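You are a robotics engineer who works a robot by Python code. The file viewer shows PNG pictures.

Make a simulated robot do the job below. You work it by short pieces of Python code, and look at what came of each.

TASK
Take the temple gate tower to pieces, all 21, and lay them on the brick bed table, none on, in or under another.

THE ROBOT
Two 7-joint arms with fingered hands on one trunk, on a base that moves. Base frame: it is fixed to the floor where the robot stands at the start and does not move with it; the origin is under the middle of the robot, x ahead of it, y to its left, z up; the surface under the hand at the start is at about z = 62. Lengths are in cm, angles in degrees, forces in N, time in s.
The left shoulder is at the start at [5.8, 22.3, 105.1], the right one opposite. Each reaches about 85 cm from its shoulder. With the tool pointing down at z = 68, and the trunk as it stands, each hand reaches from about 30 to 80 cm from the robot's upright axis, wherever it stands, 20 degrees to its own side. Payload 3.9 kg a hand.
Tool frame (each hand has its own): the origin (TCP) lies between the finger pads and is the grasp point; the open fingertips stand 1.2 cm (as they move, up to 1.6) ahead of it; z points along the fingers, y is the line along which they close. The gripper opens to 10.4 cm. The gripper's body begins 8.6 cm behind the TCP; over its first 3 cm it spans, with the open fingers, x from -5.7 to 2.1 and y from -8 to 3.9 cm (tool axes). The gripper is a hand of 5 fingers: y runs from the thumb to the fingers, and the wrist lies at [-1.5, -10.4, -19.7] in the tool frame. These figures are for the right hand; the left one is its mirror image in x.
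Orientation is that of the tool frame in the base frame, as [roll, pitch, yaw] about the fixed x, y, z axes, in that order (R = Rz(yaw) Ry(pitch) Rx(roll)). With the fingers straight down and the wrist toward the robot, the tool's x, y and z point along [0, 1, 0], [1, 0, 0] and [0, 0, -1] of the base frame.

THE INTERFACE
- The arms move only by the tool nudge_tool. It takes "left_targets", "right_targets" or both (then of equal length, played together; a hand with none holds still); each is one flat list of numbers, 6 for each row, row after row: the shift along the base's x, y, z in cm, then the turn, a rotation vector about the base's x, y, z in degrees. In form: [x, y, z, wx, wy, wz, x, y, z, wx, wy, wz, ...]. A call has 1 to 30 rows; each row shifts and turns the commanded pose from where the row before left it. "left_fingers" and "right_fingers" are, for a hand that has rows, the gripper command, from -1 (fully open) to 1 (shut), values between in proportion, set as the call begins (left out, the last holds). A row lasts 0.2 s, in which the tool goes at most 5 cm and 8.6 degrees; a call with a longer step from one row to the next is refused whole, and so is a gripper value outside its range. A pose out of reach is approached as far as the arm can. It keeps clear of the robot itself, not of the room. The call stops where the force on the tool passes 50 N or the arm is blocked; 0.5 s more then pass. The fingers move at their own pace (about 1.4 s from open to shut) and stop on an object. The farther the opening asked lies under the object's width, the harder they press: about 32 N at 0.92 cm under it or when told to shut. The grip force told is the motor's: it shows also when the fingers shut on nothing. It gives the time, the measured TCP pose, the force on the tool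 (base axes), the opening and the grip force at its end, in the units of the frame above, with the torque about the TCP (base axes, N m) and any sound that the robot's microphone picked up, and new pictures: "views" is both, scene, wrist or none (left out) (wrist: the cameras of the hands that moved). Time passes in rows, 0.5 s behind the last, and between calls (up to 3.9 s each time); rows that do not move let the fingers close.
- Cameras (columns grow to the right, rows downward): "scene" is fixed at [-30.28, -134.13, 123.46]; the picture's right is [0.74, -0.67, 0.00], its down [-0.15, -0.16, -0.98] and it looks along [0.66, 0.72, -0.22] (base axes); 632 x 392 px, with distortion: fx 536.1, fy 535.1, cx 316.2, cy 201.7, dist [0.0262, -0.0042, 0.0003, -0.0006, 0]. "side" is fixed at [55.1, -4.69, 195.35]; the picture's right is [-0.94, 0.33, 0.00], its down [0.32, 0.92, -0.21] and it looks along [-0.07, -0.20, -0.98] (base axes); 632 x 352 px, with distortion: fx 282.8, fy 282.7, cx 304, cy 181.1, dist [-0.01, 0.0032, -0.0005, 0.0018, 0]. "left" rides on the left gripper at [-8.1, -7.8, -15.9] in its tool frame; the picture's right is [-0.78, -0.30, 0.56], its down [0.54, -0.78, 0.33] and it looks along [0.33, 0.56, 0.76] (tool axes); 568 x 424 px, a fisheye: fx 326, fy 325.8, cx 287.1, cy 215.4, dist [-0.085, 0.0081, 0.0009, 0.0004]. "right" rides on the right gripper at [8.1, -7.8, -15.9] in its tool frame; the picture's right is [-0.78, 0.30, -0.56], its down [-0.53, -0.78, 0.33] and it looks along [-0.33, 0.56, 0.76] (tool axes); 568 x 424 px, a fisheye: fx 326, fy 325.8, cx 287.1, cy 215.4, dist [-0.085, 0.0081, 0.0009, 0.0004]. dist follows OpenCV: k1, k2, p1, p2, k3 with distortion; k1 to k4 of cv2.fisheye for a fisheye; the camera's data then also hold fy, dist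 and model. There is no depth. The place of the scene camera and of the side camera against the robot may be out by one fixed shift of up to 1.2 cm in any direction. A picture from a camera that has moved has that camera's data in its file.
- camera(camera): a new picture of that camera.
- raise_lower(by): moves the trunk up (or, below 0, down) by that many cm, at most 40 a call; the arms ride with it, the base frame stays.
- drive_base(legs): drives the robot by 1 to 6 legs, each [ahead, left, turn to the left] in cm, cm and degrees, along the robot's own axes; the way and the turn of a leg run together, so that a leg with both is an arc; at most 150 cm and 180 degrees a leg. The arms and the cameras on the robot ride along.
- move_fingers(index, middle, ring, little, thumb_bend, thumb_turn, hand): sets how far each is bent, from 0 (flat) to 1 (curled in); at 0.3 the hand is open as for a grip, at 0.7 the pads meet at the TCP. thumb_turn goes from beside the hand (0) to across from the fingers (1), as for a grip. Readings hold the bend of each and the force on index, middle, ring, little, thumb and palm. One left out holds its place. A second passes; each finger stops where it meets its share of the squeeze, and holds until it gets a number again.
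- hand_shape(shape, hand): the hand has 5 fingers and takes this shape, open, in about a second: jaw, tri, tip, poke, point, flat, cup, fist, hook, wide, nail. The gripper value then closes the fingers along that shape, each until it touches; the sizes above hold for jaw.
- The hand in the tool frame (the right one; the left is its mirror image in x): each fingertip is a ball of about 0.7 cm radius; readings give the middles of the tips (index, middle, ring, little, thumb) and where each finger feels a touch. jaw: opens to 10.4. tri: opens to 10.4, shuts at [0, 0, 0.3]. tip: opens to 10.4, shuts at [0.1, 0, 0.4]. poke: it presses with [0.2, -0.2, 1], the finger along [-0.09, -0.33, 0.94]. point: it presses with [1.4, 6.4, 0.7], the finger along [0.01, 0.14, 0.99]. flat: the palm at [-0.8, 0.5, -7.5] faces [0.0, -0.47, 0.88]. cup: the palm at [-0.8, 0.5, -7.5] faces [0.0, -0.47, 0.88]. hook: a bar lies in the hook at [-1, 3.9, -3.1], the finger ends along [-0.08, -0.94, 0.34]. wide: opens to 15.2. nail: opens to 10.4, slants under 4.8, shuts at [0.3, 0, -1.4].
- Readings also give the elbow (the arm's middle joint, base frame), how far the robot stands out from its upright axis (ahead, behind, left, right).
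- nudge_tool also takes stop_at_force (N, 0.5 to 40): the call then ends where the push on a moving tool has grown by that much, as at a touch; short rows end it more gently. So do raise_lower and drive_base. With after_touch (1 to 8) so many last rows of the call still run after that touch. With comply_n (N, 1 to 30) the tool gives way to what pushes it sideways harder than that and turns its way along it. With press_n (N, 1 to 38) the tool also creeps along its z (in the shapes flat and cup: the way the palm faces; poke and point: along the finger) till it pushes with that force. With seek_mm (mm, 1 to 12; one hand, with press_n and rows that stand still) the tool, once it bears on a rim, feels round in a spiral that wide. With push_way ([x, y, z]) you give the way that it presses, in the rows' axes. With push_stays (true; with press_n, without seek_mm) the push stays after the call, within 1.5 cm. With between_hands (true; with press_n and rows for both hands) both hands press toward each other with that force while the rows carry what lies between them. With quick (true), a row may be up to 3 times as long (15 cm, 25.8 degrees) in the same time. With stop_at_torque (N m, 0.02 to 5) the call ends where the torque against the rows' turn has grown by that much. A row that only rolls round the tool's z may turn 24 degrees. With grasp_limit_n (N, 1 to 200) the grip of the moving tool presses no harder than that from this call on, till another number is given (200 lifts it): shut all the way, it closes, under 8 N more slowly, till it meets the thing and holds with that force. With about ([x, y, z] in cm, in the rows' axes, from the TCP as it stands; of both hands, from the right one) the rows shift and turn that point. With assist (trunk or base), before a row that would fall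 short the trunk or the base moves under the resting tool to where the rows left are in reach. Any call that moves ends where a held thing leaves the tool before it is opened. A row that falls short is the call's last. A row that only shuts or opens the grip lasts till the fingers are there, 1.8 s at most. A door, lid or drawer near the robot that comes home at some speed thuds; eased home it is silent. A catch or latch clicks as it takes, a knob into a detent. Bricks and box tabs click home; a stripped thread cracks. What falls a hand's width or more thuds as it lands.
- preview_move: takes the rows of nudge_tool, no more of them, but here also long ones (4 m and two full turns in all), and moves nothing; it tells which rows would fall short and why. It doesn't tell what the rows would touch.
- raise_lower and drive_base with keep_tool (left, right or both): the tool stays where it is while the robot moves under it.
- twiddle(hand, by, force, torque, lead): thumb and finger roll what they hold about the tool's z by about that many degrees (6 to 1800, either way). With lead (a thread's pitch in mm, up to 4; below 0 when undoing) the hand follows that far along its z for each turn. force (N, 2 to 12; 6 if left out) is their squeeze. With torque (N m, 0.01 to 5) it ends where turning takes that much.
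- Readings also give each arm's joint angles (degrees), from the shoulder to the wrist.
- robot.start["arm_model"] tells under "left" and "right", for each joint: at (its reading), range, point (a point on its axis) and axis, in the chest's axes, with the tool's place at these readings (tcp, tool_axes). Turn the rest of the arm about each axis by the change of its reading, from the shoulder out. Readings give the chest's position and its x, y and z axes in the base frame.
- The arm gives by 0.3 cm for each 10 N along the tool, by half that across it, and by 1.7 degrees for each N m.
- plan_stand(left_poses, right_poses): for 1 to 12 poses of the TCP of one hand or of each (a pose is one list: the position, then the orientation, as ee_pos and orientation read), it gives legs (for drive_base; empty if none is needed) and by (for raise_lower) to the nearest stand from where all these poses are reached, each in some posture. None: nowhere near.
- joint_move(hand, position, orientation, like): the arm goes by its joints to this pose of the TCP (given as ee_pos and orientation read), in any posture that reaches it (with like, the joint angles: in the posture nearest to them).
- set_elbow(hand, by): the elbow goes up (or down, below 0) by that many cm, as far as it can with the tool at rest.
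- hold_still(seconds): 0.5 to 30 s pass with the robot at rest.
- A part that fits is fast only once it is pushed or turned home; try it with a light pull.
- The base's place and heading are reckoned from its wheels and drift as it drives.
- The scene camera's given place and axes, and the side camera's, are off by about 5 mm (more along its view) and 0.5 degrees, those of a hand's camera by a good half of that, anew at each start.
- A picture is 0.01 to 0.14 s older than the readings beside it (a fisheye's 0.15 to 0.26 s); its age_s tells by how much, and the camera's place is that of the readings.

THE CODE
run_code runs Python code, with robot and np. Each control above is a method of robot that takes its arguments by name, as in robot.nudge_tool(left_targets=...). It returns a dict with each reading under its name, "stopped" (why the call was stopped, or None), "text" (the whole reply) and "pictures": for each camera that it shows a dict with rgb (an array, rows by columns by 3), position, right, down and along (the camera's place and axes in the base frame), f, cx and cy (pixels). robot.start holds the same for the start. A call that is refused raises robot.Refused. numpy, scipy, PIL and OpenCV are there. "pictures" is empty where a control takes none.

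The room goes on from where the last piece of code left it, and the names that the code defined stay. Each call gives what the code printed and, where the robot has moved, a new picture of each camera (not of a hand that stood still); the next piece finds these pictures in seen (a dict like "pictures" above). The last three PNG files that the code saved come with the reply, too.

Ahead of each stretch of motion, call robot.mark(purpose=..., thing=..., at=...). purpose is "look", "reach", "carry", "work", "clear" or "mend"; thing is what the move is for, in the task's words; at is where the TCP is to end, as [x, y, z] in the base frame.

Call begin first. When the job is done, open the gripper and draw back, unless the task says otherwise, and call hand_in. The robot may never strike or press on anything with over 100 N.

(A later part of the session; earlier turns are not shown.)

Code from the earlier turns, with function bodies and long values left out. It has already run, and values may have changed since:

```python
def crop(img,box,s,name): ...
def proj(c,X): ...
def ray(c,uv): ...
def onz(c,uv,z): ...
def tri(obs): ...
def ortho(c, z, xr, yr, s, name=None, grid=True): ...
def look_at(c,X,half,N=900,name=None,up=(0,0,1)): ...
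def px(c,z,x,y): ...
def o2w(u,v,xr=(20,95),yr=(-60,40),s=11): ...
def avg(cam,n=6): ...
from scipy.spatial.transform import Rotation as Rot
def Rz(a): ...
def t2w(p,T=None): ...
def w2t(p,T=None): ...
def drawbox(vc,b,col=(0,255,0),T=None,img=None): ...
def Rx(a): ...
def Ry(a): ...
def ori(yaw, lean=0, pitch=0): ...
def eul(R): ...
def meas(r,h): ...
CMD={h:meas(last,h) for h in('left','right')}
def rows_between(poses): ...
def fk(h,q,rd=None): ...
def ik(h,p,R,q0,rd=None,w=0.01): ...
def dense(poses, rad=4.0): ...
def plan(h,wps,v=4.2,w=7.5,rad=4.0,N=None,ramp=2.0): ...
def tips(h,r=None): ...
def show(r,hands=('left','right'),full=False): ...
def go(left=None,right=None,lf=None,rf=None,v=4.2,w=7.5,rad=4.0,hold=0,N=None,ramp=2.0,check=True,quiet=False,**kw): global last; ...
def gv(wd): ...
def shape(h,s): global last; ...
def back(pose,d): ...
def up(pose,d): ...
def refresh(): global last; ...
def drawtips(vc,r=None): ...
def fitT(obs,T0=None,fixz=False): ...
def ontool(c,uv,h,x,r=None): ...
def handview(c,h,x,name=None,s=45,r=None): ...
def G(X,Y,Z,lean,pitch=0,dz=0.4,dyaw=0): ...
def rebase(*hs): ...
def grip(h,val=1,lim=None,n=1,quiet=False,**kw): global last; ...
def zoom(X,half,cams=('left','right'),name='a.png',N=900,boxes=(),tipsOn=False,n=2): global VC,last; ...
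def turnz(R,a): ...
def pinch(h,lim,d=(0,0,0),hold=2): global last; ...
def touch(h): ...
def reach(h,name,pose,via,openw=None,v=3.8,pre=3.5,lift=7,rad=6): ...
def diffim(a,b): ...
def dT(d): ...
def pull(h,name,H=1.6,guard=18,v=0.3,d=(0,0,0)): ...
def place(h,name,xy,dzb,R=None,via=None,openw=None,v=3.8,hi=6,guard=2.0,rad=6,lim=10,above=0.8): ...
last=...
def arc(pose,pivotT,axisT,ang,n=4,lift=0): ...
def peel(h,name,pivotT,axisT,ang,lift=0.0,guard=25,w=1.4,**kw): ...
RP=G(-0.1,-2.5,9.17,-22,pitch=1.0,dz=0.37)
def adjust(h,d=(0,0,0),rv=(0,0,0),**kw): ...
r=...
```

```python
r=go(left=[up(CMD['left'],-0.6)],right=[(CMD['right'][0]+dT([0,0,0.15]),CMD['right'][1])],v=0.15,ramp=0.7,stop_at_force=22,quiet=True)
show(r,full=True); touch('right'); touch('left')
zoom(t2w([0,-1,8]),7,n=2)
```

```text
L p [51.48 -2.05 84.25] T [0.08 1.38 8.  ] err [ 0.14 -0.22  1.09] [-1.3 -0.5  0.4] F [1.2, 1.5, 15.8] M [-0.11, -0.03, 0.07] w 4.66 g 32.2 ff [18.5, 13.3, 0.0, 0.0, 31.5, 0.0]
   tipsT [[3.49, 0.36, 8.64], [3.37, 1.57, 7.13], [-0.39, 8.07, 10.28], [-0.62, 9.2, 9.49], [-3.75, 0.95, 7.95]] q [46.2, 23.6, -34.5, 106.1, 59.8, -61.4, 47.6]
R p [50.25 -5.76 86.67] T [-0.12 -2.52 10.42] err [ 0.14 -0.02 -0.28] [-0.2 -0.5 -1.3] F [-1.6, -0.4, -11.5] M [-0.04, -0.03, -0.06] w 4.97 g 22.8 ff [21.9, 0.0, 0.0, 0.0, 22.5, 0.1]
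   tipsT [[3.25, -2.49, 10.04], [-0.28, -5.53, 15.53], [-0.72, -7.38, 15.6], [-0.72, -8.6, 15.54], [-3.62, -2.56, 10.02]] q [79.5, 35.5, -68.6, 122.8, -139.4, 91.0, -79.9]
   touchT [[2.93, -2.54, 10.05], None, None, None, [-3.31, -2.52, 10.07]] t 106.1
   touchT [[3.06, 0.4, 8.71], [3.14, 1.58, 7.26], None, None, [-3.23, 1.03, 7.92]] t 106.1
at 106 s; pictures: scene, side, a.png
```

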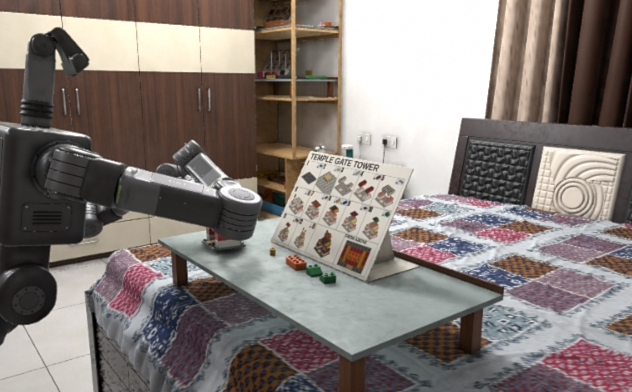

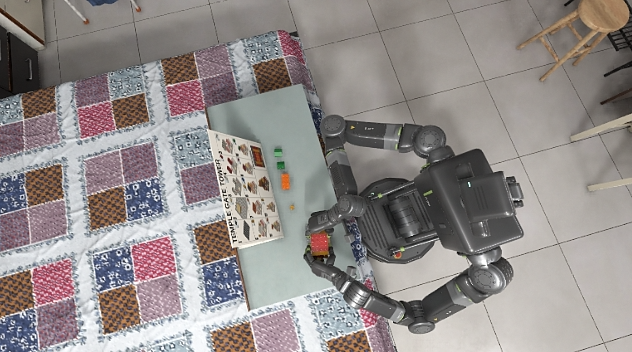

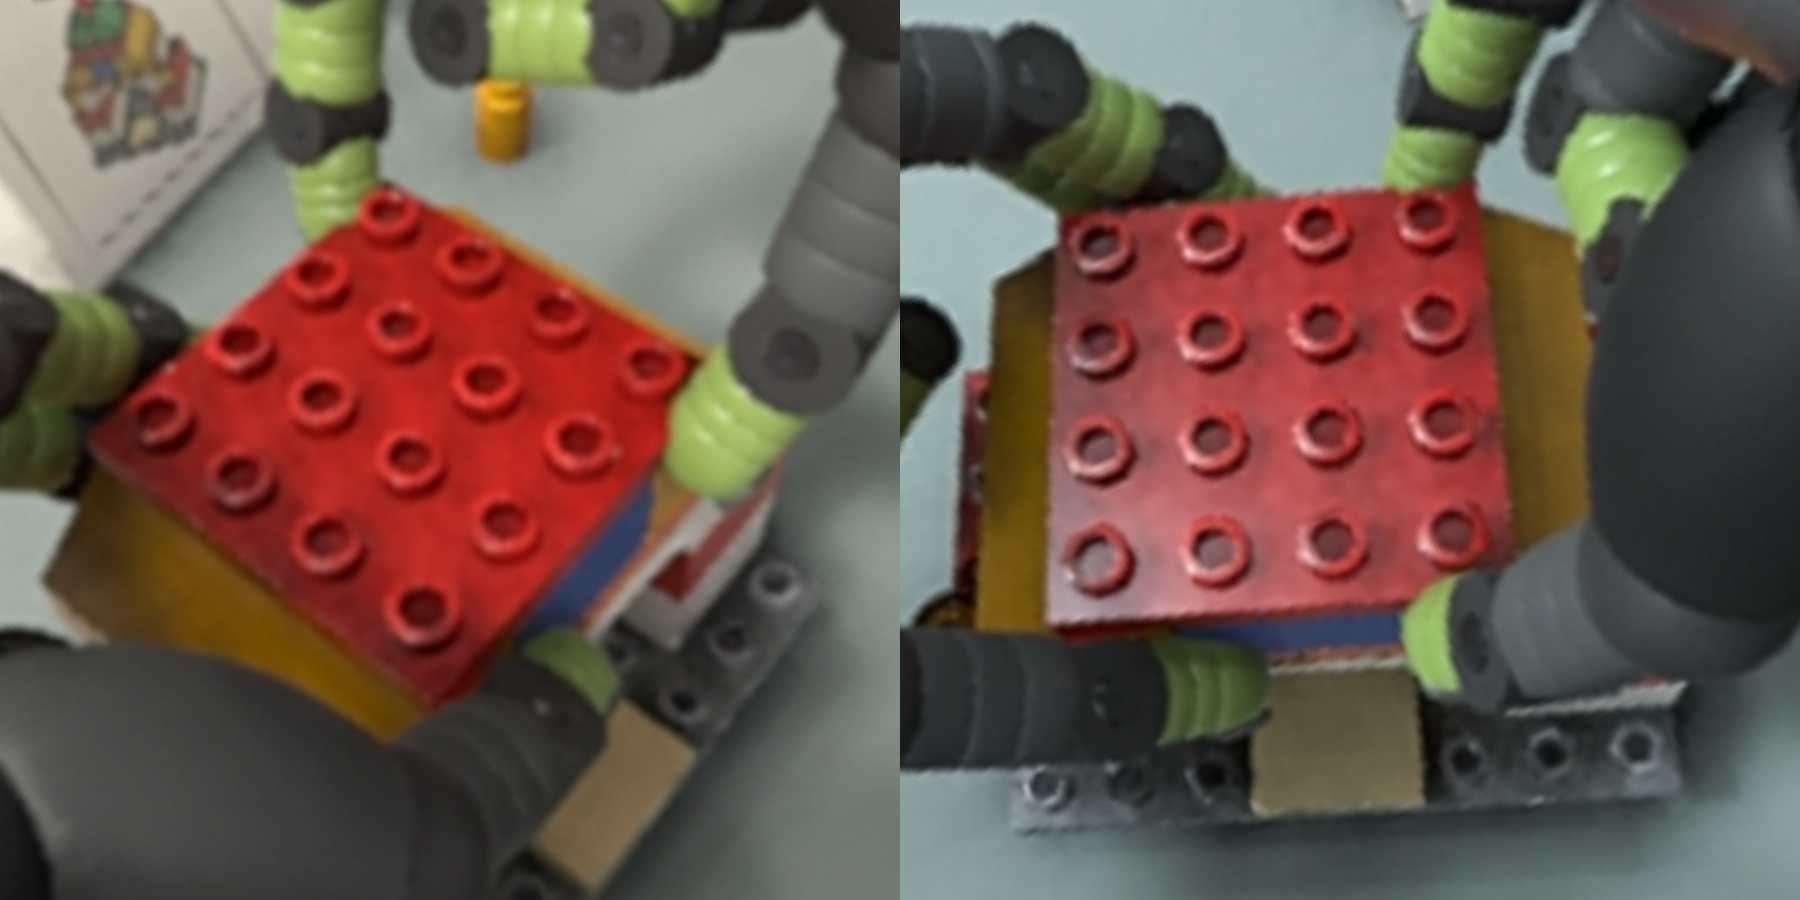

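```python
r=go(left=[up(CMD['left'],-0.7)],right=[(CMD['right'][0]+dT([0,0,0.1]),CMD['right'][1])],v=0.15,ramp=0.7,stop_at_force=22,quiet=True)
show(r,full=True); touch('right'); touch('left')
zoom(t2w([0,-1,8]),7,n=2)
```

```text
L p [51.64 -2.06 83.97] T [0.23 1.42 7.72] err [ 0.3  -0.23  1.51] [-1.7 -1.   0.2] F [-0.9, 0.0, 20.3] M [-0.13, -0.15, -0.2] w 4.7 g 32.4 ff [16.3, 15.1, 0.0, 0.0, 31.7, 0.1]
   tipsT [[3.63, 0.38, 8.4], [3.46, 1.64, 7.09], [-0.24, 8.11, 9.97], [-0.45, 9.24, 9.18], [-3.52, 0.93, 7.75]] q [45.7, 23.8, -34.4, 105.6, 60.4, -60.4, 46.3]
R p [50.52 -5.59 86.78] T [ 0.1  -2.28 10.53] err [ 0.41  0.15 -0.27] [-0.2 -0.5 -1.4] F [1.3, -1.9, -12.1] M [0.03, -0.02, 0.07] w 4.97 g 24.9 ff [25.5, 0.1, 0.0, 0.1, 23.0, 0.0]
   tipsT [[3.61, -2.3, 10.13], [-0.07, -5.3, 15.64], [-0.52, -7.14, 15.71], [-0.51, -8.36, 15.65], [-3.4, -2.32, 10.13]] q [79.6, 35.4, -68.5, 122.8, -139.3, 91.2, -79.8]
   touchT [[3.3, -2.21, 10.17], None, None, None, [-3.05, -2.31, 10.22]] t 107.9
   touchT [[3.17, 0.34, 8.38], [3.33, 1.64, 7.08], None, None, [-3.07, 0.86, 7.81]] t 107.9
at 108 s; pictures: scene, left, side, a.png
```

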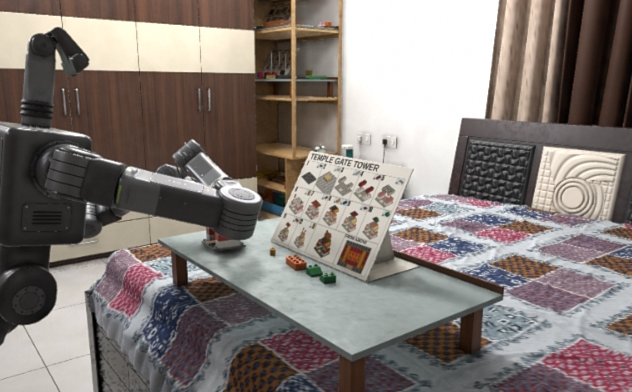

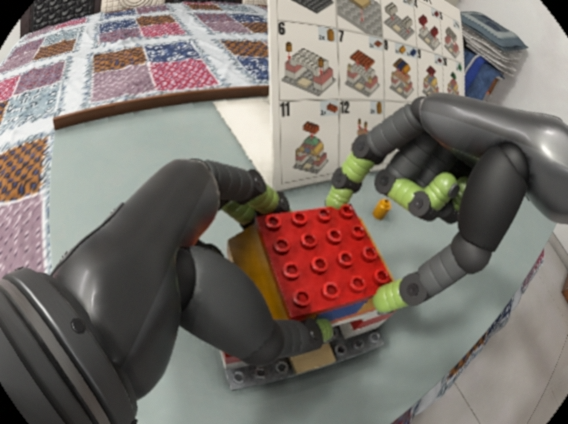

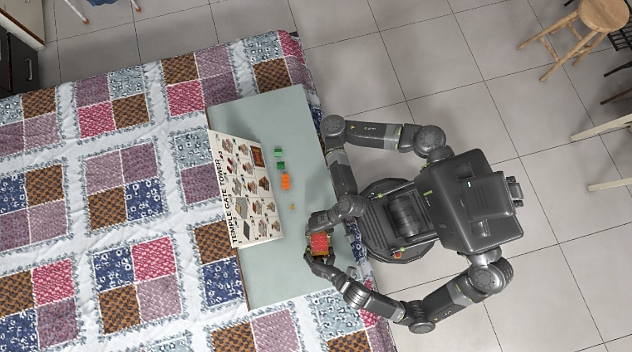

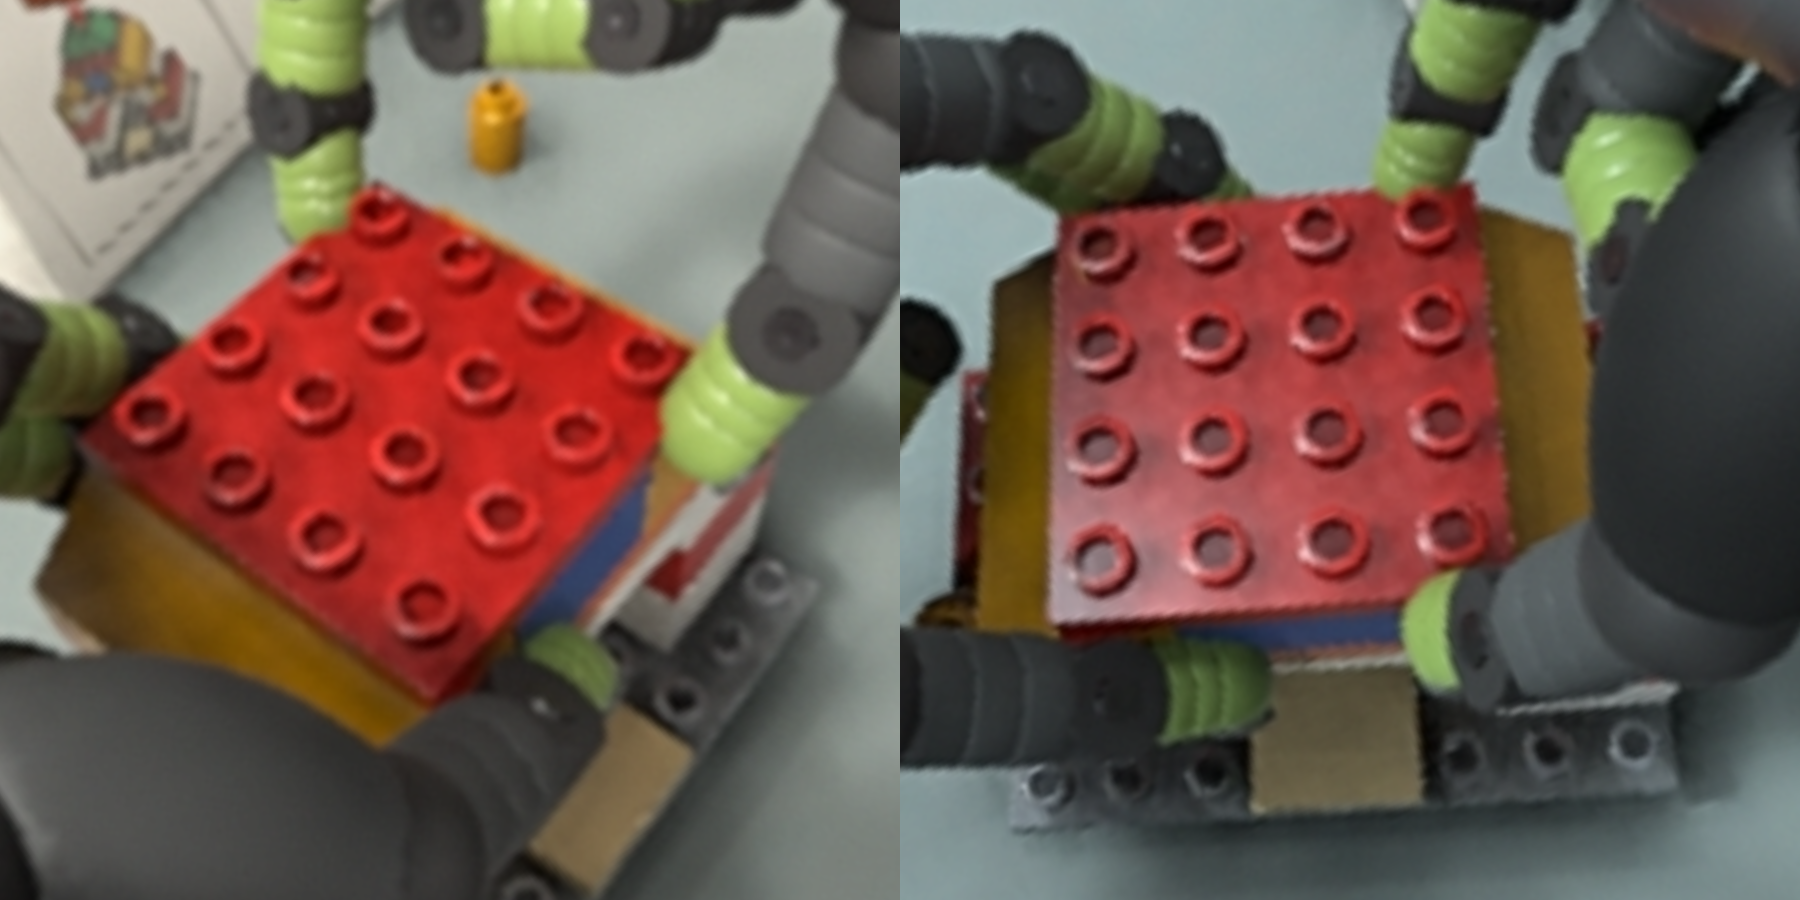

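```python
tp=tips('right')
zoom(tp[0],2.2,name='a.png',n=4,tipsOn=True); zoom(tp[4],2.2,name='b.png',n=4,tipsOn=True)
zoom(t2w([0,0,4]),10,cams=('scene',),name='c.png',n=6)
print(last['text'])
```

```text
t: 107.9
left_ee_pos: [51.64, -2.06, 83.97]
left_orientation: [177.7, 51.3, 72.9]
left_wrist_force: [-0.9, 0.0, 20.3]
left_moment: [-0.13, -0.15, -0.2]
left_grip_width: 4.7
left_gripper_force: 32.4
left_shape: tri
left_bend: [0.49, 0.51, 1.0, 1.0, 0.55, 0.98]
left_finger forces: [16.3, 15.1, 0.0, 0.0, 31.7, 0.1]
left_fingertips: [[-1.12, 3.41, 0.44], [0.69, 3.21, 0.28], [2.42, -0.39, -6.64], [3.74, -0.62, -7.03], [-0.39, -3.75, 0.29]]
left_touch: [[-1.14, 2.95, 0.48], [0.69, 3.08, 0.28], -, -, [-0.48, -3.3, 0.32]]
left_joint angles: [45.7, 23.8, -34.4, 105.6, 60.4, -60.4, 46.3]
left_elbow: [25.28, 34.38, 81.37]
right_ee_pos: [50.52, -5.59, 86.78]
right_orientation: [179.7, -22.0, 73.8]
right_wrist_force: [1.3, -1.9, -12.1]
right_moment: [0.03, -0.02, 0.07]
right_grip_width: 4.97
right_gripper_force: 24.9
right_shape: tip
right_bend: [0.48, 1.0, 1.0, 1.0, 0.54, 1.0]
right_finger forces: [25.5, 0.1, 0.0, 0.1, 23.0, 0.0]
right_fingertips: [[-0.12, 3.51, 0.4], [-0.88, -0.1, -5.87], [-2.57, -0.52, -6.63], [-3.72, -0.5, -7.03], [-0.22, -3.5, 0.32]]
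right_touch: [[-0.03, 3.2, 0.39], -, -, -, [-0.18, -3.15, 0.25]]
right_joint angles: [79.6, 35.4, -68.5, 122.8, -139.3, 91.2, -79.8]
right_elbow: [32.39, -39.54, 96.17]
left joints allow a turn about the tool's z of: [180.0, -150.0]
right joints allow a turn about the tool's z of: [280.0, -70.0]
trunk travel left (down, up): [-17.5, 21.7]
robot x, y, heading: [-0.1, -0.04, -0.1]
stands out: [58.9, 42.4, 41.9, 47.0]
chest position: [2.06, -0.1, 105.62]
chest axes: [[0.9857, 0.0, -0.1683], [0.0001, 1.0, 0.0004], [0.1683, -0.0004, 0.9857]]
at 108 s; pictures: a.png, b.png, c.png
```

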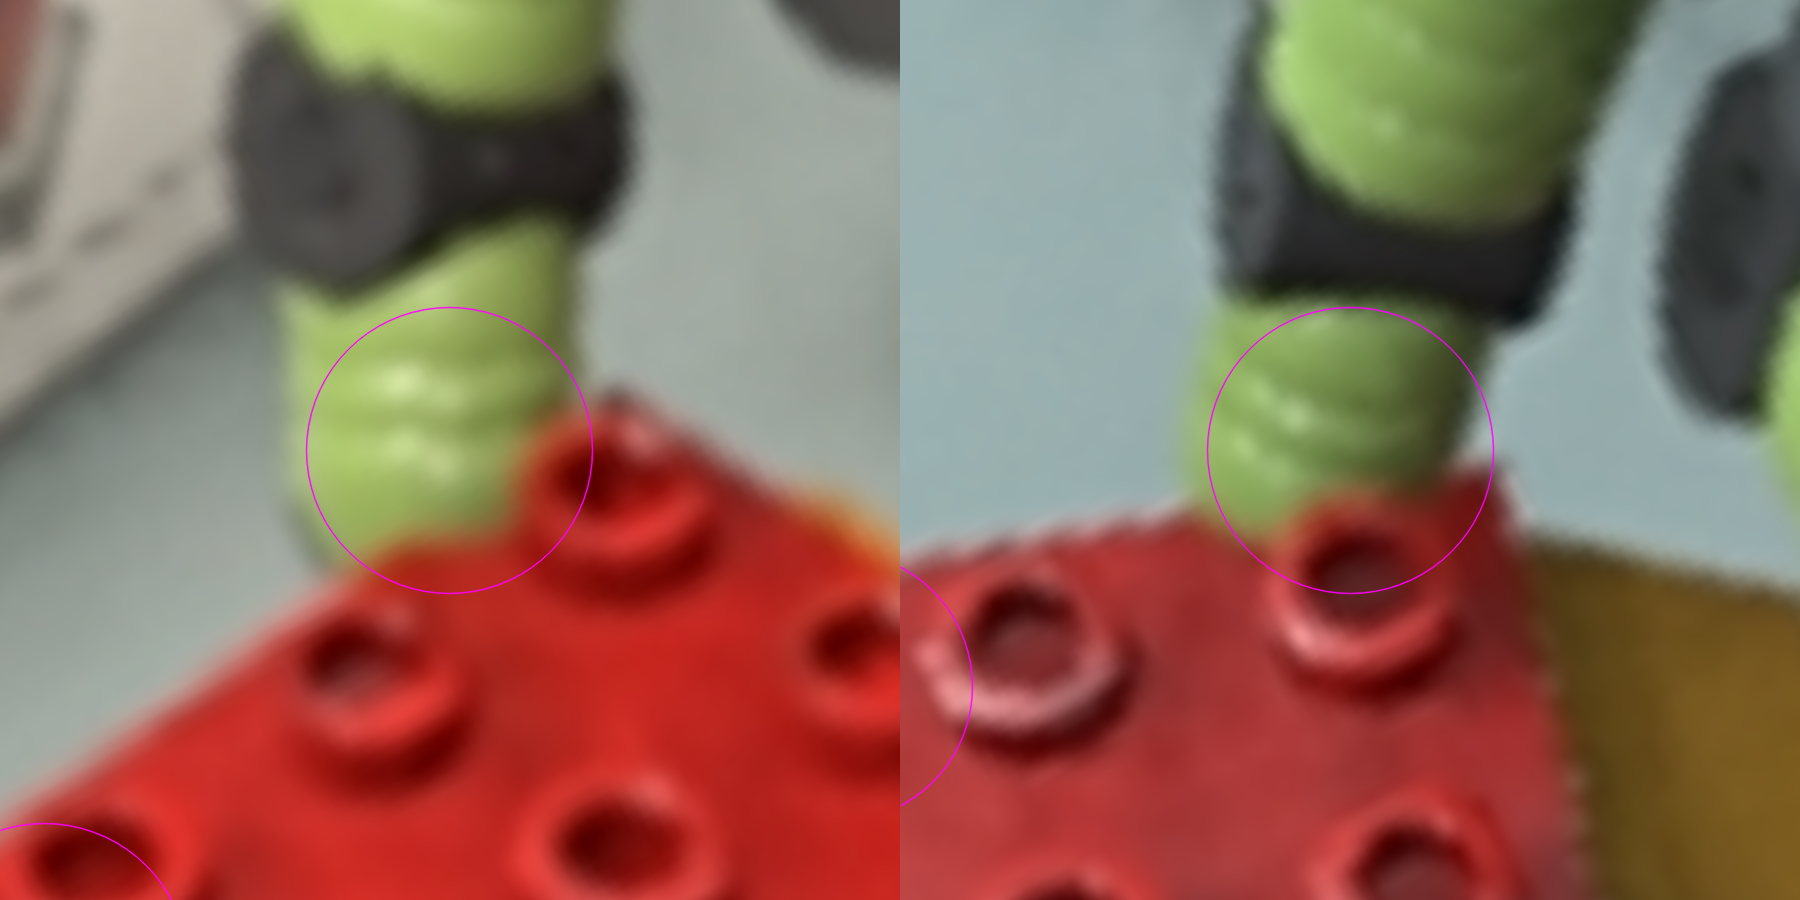

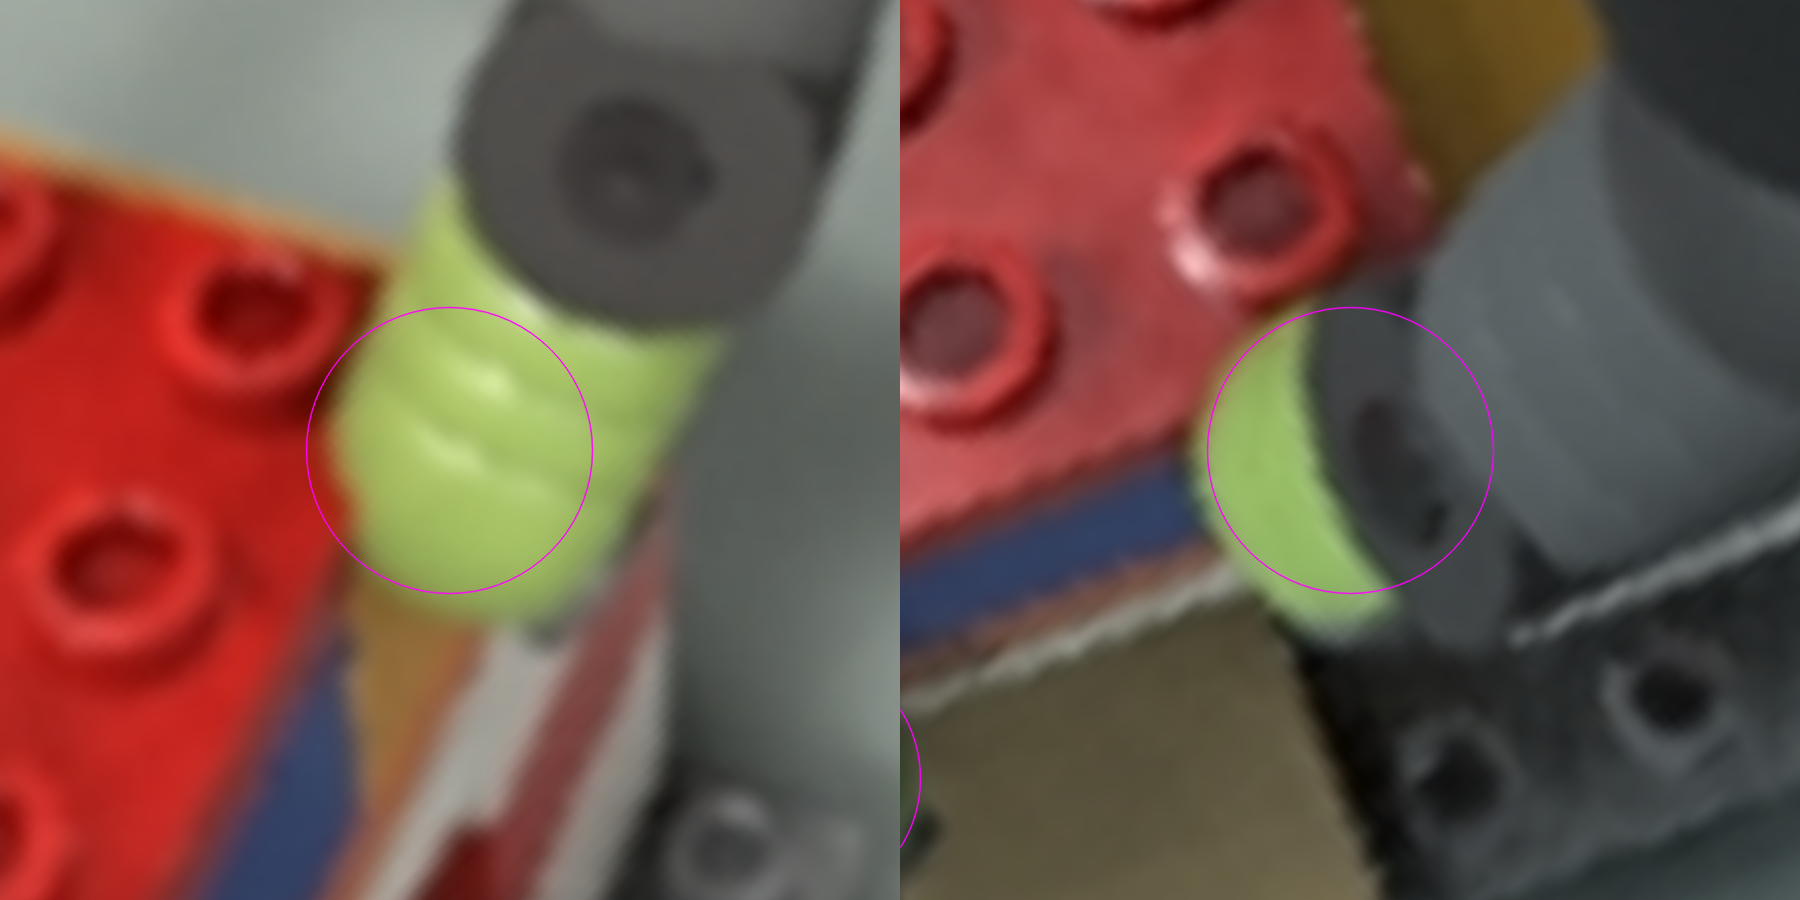

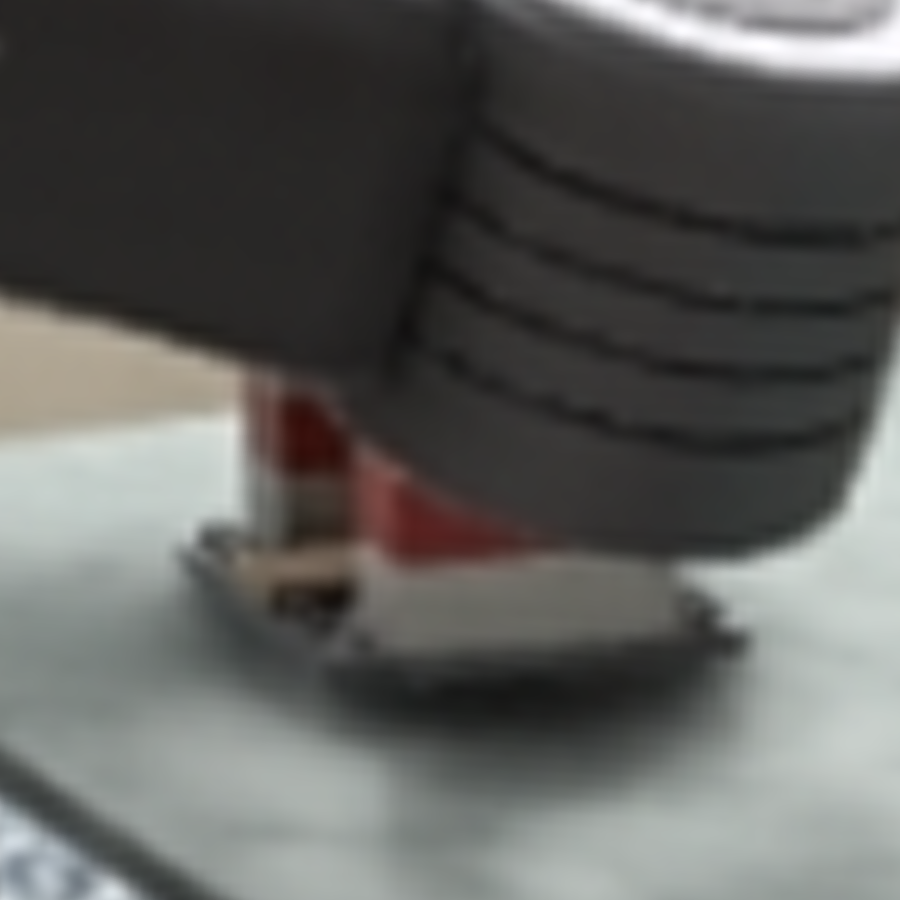

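```python
robot.mark(purpose='mend',thing='red plate',at=(CMD['right'][0]+[0,0,-1.3]).tolist())
r=go(left=[up(CMD['left'],0.3)],right=[(CMD['right'][0]+dT([0,-0.1,-1.05]),CMD['right'][1])],v=0.35,ramp=1,quiet=True,hold=2)
show(r,full=True); print(r.get('left_mean force'),r.get('right_mean force'),r['t'])
r=grip('right',gv(7.6),quiet=True); show(r,full=True); print(r.get('left_mean force'),r['t'])
for i in range(2):
    r=robot.hold_still(seconds=1.0); last=r; show(r,('left',),True); print(r.get('left_mean force'),r['t'])
zoom(t2w([0,-1,8]),7,n=2,boxes=('rplate','base'))
```

```text
L p [51.53 -1.93 83.7 ] T [0.09 1.51 7.45] err [ 0.19 -0.1   0.94] [-1.1 -0.8  0.1] F [1.2, 0.0, 12.8] M [-0.03, -0.2, -0.06] w 4.7 g 32.6 ff [16.7, 15.9, 0.0, 0.0, 30.9, 0.0]
   tipsT [[3.54, 0.59, 8.04], [3.31, 1.78, 6.67], [-0.35, 8.19, 9.76], [-0.57, 9.32, 8.98], [-3.66, 1.03, 7.5]] q [45.7, 23.8, -34.6, 105.8, 59.9, -60.8, 46.7]
R p [50.29 -5.8  86.14] T [-0.07 -2.55  9.89] err [0.21 0.04 0.14] [-0.1 -0.6 -1.3] F [-0.7, -2.9, -6.1] M [-0.03, 0.0, 0.02] w 5.0 g 24.0 ff [23.1, 0.0, 0.1, 0.0, 23.8, 0.1]
   tipsT [[3.46, -2.45, 9.55], [-0.23, -5.57, 15.0], [-0.68, -7.42, 15.06], [-0.67, -8.63, 15.0], [-3.7, -2.54, 9.63]] q [78.8, 36.0, -69.0, 123.1, -140.1, 90.3, -79.8]
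[1.23, -0.11, 12.73] [-1.14, -2.16, -6.26] 109.3
L p [51.53 -1.91 83.7 ] T [0.09 1.53 7.45] err [ 0.19 -0.08  0.94] [-1.1 -0.8  0.1] F [1.4, -0.9, 12.4] M [-0.05, -0.1, -0.05] w 4.73 g 31.9 ff [17.1, 15.7, 0.1, 0.0, 30.5, 0.1]
   tipsT [[3.53, 0.61, 8.04], [3.3, 1.8, 6.67], [-0.36, 8.21, 9.76], [-0.58, 9.34, 8.98], [-3.66, 1.05, 7.5]] q [45.7, 23.7, -34.7, 105.7, 59.9, -60.9, 46.8]
R p [50.28 -5.75 86.14] T [-0.09 -2.5   9.89] err [0.2  0.09 0.14] [-0.1 -0.4 -1.4] F [0.0, -0.6, 0.1] M [0.0, 0.01, 0.03] w 7.61 g 0.0 ff [0.0, 0.0, 0.0, 0.0, 0.0, 0.0]
   tipsT [[4.39, -2.4, 9.54], [-0.57, -5.06, 13.87], [-0.84, -6.94, 14.21], [-0.92, -8.23, 14.32], [-4.74, -2.25, 9.64]] q [78.8, 35.9, -69.0, 123.0, -140.0, 90.4, -79.8]
[1.94, -0.56, 12.44] 111.3
L p [51.53 -1.91 83.69] T [0.09 1.53 7.44] err [ 0.19 -0.08  0.93] [-1.1 -0.8  0.1] F [1.0, -1.1, 11.4] M [-0.07, -0.13, -0.08] w 4.73 g 32.2 ff [17.0, 15.6, 0.1, 0.0, 30.5, 0.0]
   tipsT [[3.53, 0.61, 8.03], [3.3, 1.8, 6.66], [-0.36, 8.21, 9.75], [-0.58, 9.34, 8.97], [-3.66, 1.05, 7.49]] q [45.7, 23.8, -34.7, 105.7, 60.0, -60.8, 46.7]
[1.96, -0.54, 12.27] 112.3
L p [51.53 -1.91 83.69] T [0.09 1.53 7.44] err [ 0.19 -0.08  0.93] [-1.1 -0.8  0.1] F [2.5, -1.4, 12.1] M [-0.06, -0.11, -0.09] w 4.73 g 31.8 ff [17.0, 15.6, 0.1, 0.0, 30.5, 0.0]
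   tipsT [[3.53, 0.61, 8.03], [3.3, 1.8, 6.66], [-0.36, 8.21, 9.75], [-0.58, 9.34, 8.97], [-3.66, 1.05, 7.49]] q [45.7, 23.8, -34.7, 105.7, 60.0, -60.8, 46.7]
[1.95, -0.49, 12.13] 113.3
at 113 s; pictures: scene, right, side, a.png
```

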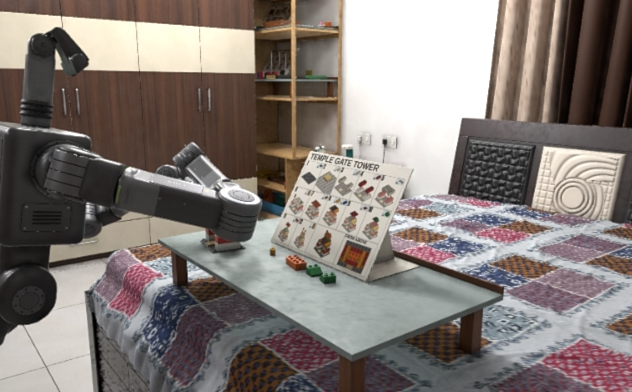

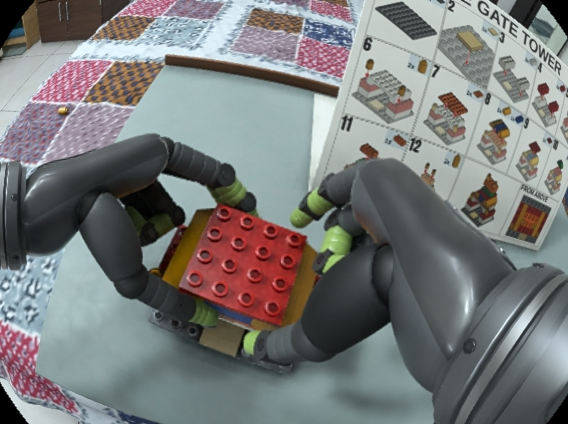

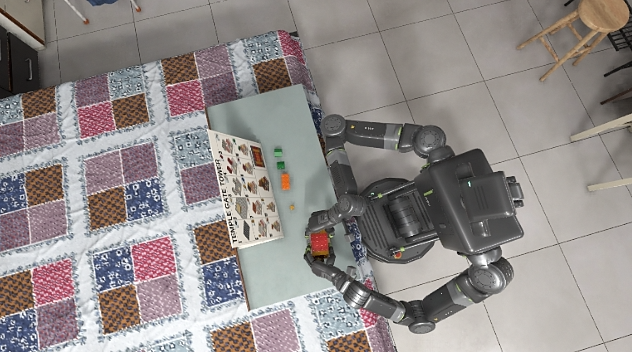

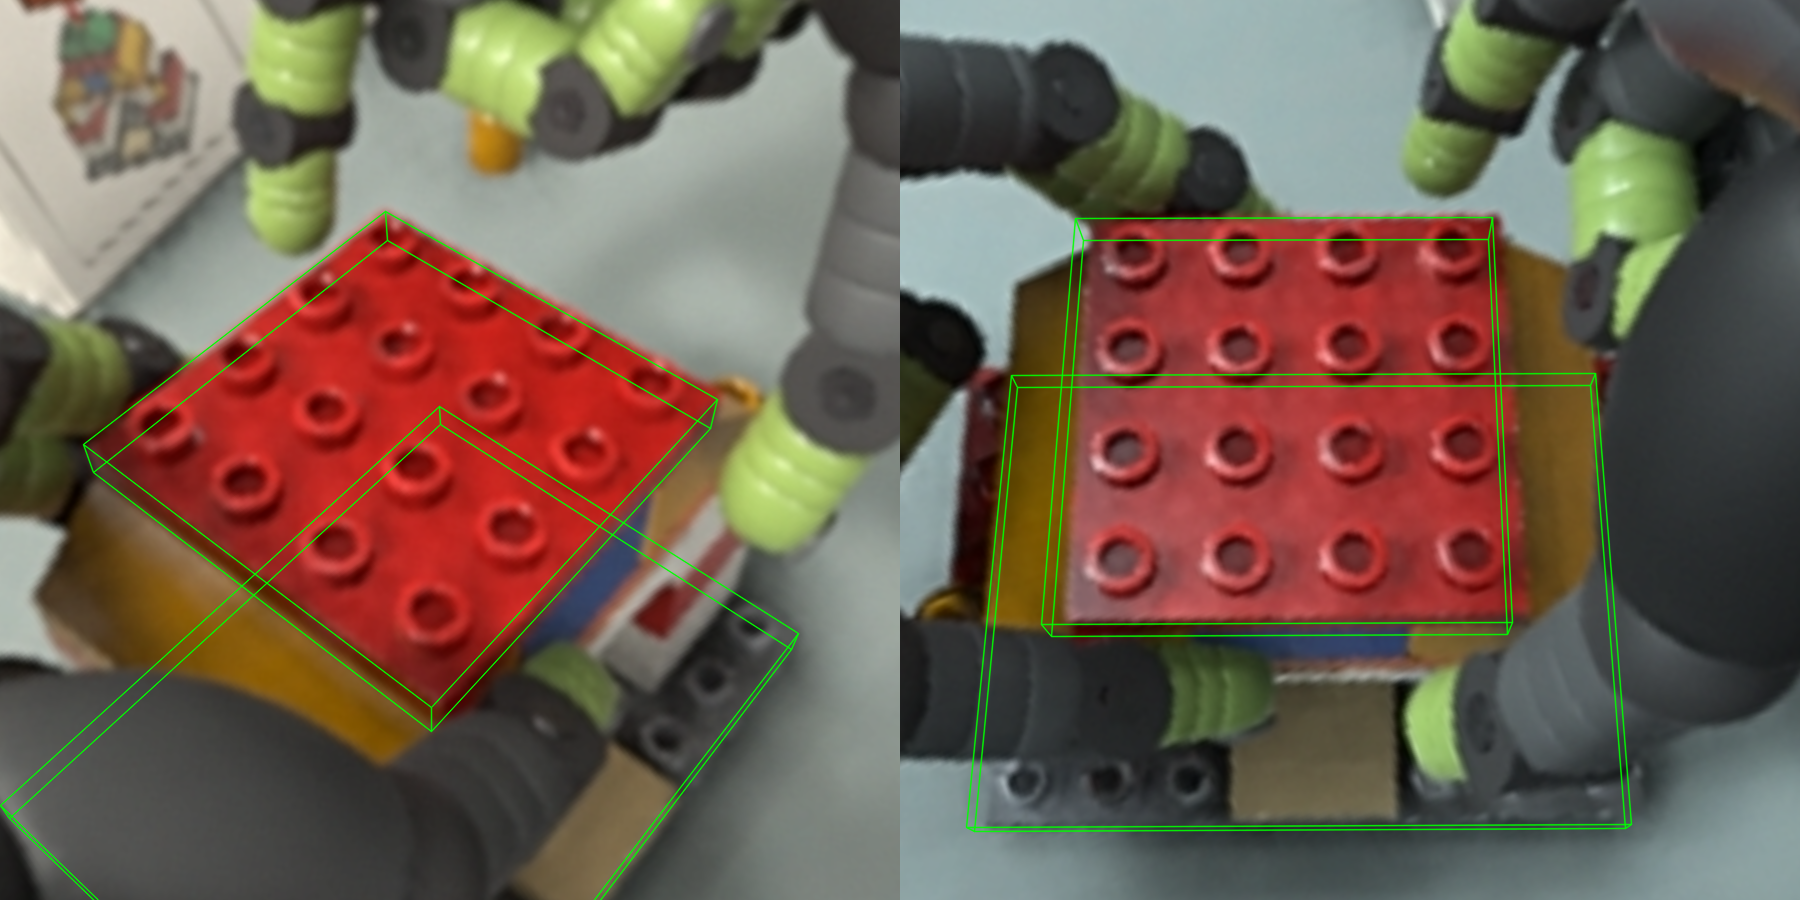

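```python
for lim in (16,8):
    r=grip('left',1,lim,n=5,quiet=True); show(r,('left',),True); print(r.get('left_mean force'),r['t'])
```

```text
L p [51.5  -1.9  83.67] T [0.06 1.53 7.42] err [ 0.16 -0.07  0.91] [-1.1 -0.8  0.1] F [0.9, -0.1, 11.9] M [-0.05, -0.13, -0.13] w 5.42 g 16.6 ff [8.7, 8.5, 0.0, 0.1, 15.8, 0.1]
   tipsT [[3.5, 0.61, 8.02], [3.34, 1.78, 6.69], [-0.39, 8.21, 9.73], [-0.61, 9.34, 8.95], [-3.69, 1.05, 7.47]] q [45.7, 23.8, -34.7, 105.7, 60.0, -60.8, 46.6]
[1.73, -0.28, 11.81] 114.6
L p [51.33 -1.86 83.43] T [-0.12  1.53  7.18] err [-0.01 -0.03  0.67] [-0.8 -0.2  0.2] F [-0.4, -0.3, 8.0] M [-0.03, 0.03, -0.03] w 5.6 g 8.4 ff [5.2, 3.8, 0.1, 0.0, 8.1, 0.1]
   tipsT [[3.35, 0.7, 7.66], [3.13, 1.69, 6.35], [-0.54, 8.2, 9.51], [-0.77, 9.33, 8.73], [-3.87, 1.04, 7.27]] q [45.6, 23.8, -34.8, 105.6, 59.8, -61.1, 47.0]
[1.3, -0.06, 9.85] 115.7
at 116 s; pictures: scene, left, side
```

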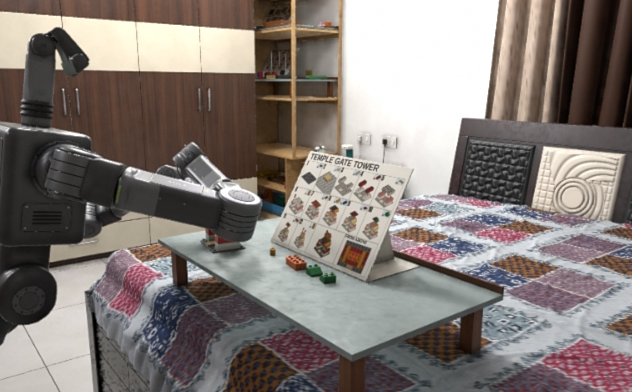

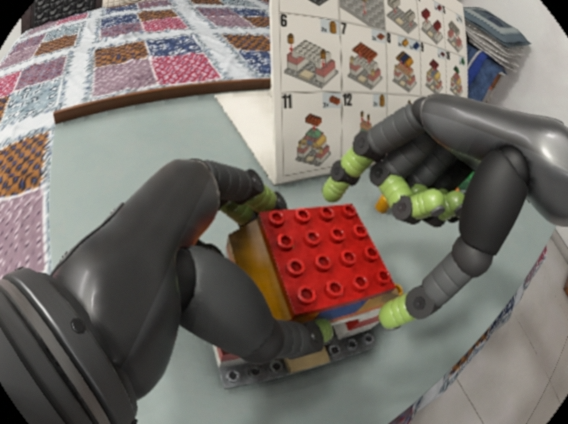

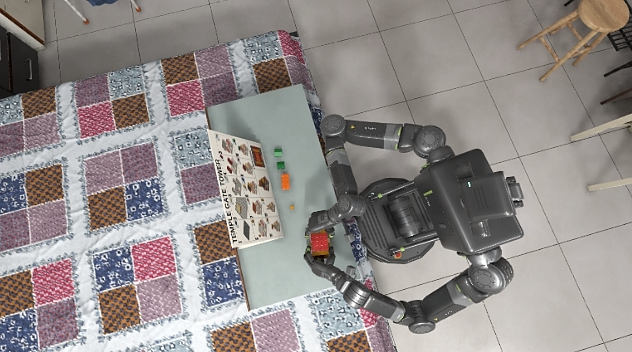

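```python
HL=G(-0.15,1.05,7.75,50); RP=G(-0.15,-2.75,9.2,-22,pitch=0.6,dz=0.37)
robot.mark(purpose='mend',thing='temple gate tower (hold it), red plate',at=RP[0].tolist())
# right: my model of the command carries an offset; correct it with the measured error
pm,Rm=meas(last,'right'); CMD['right']=(CMD['right'][0]+[0.2,0.08,0.05],Rot.from_rotvec([-0.1,-0.4,-1.3],degrees=True).as_matrix()@CMD['right'][1])
r=go(left=[up(HL,0.2)],right=[RP],lf=gv(7.2),rf=gv(7.0),v=0.6,ramp=1.5,quiet=True)
show(r,full=True)
zoom(t2w([0,-1,8]),7,n=2,boxes=('rplate','blue'))
```

```text
L p [51.17 -2.15 84.69] T [-0.19  1.2   8.44] err [-0.08 -0.14  0.23] [-0.5  0.   0.4] F [0.0, 1.0, 0.2] M [0.0, 0.02, 0.0] w 7.27 g 0.1 ff [0.0, 0.2, 0.0, 0.0, 0.1, 0.0]
   tipsT [[4.11, 0.34, 8.88], [4.2, 1.51, 7.53], [-0.83, 7.17, 10.14], [-1.09, 8.53, 9.67], [-4.65, 0.97, 8.26]] q [47.1, 23.5, -34.6, 106.9, 59.4, -63.2, 49.2]
R p [50.26 -6.08 85.81] T [-0.02 -2.83  9.56] err [0.14 0.02 0.02] [-0.4 -0.2  0.1] F [-0.4, 0.2, 0.3] M [0.02, 0.03, 0.02] w 7.01 g 0.1 ff [0.0, 0.0, 0.0, 0.0, 0.1, 0.0]
   tipsT [[4.15, -2.69, 9.24], [-0.52, -5.37, 13.54], [-0.78, -7.23, 13.72], [-0.87, -8.45, 13.9], [-4.29, -2.76, 9.25]] q [78.6, 36.5, -69.3, 123.5, -140.5, 89.9, -80.2]
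at 117 s; pictures: scene, right, left, side, a.png
```

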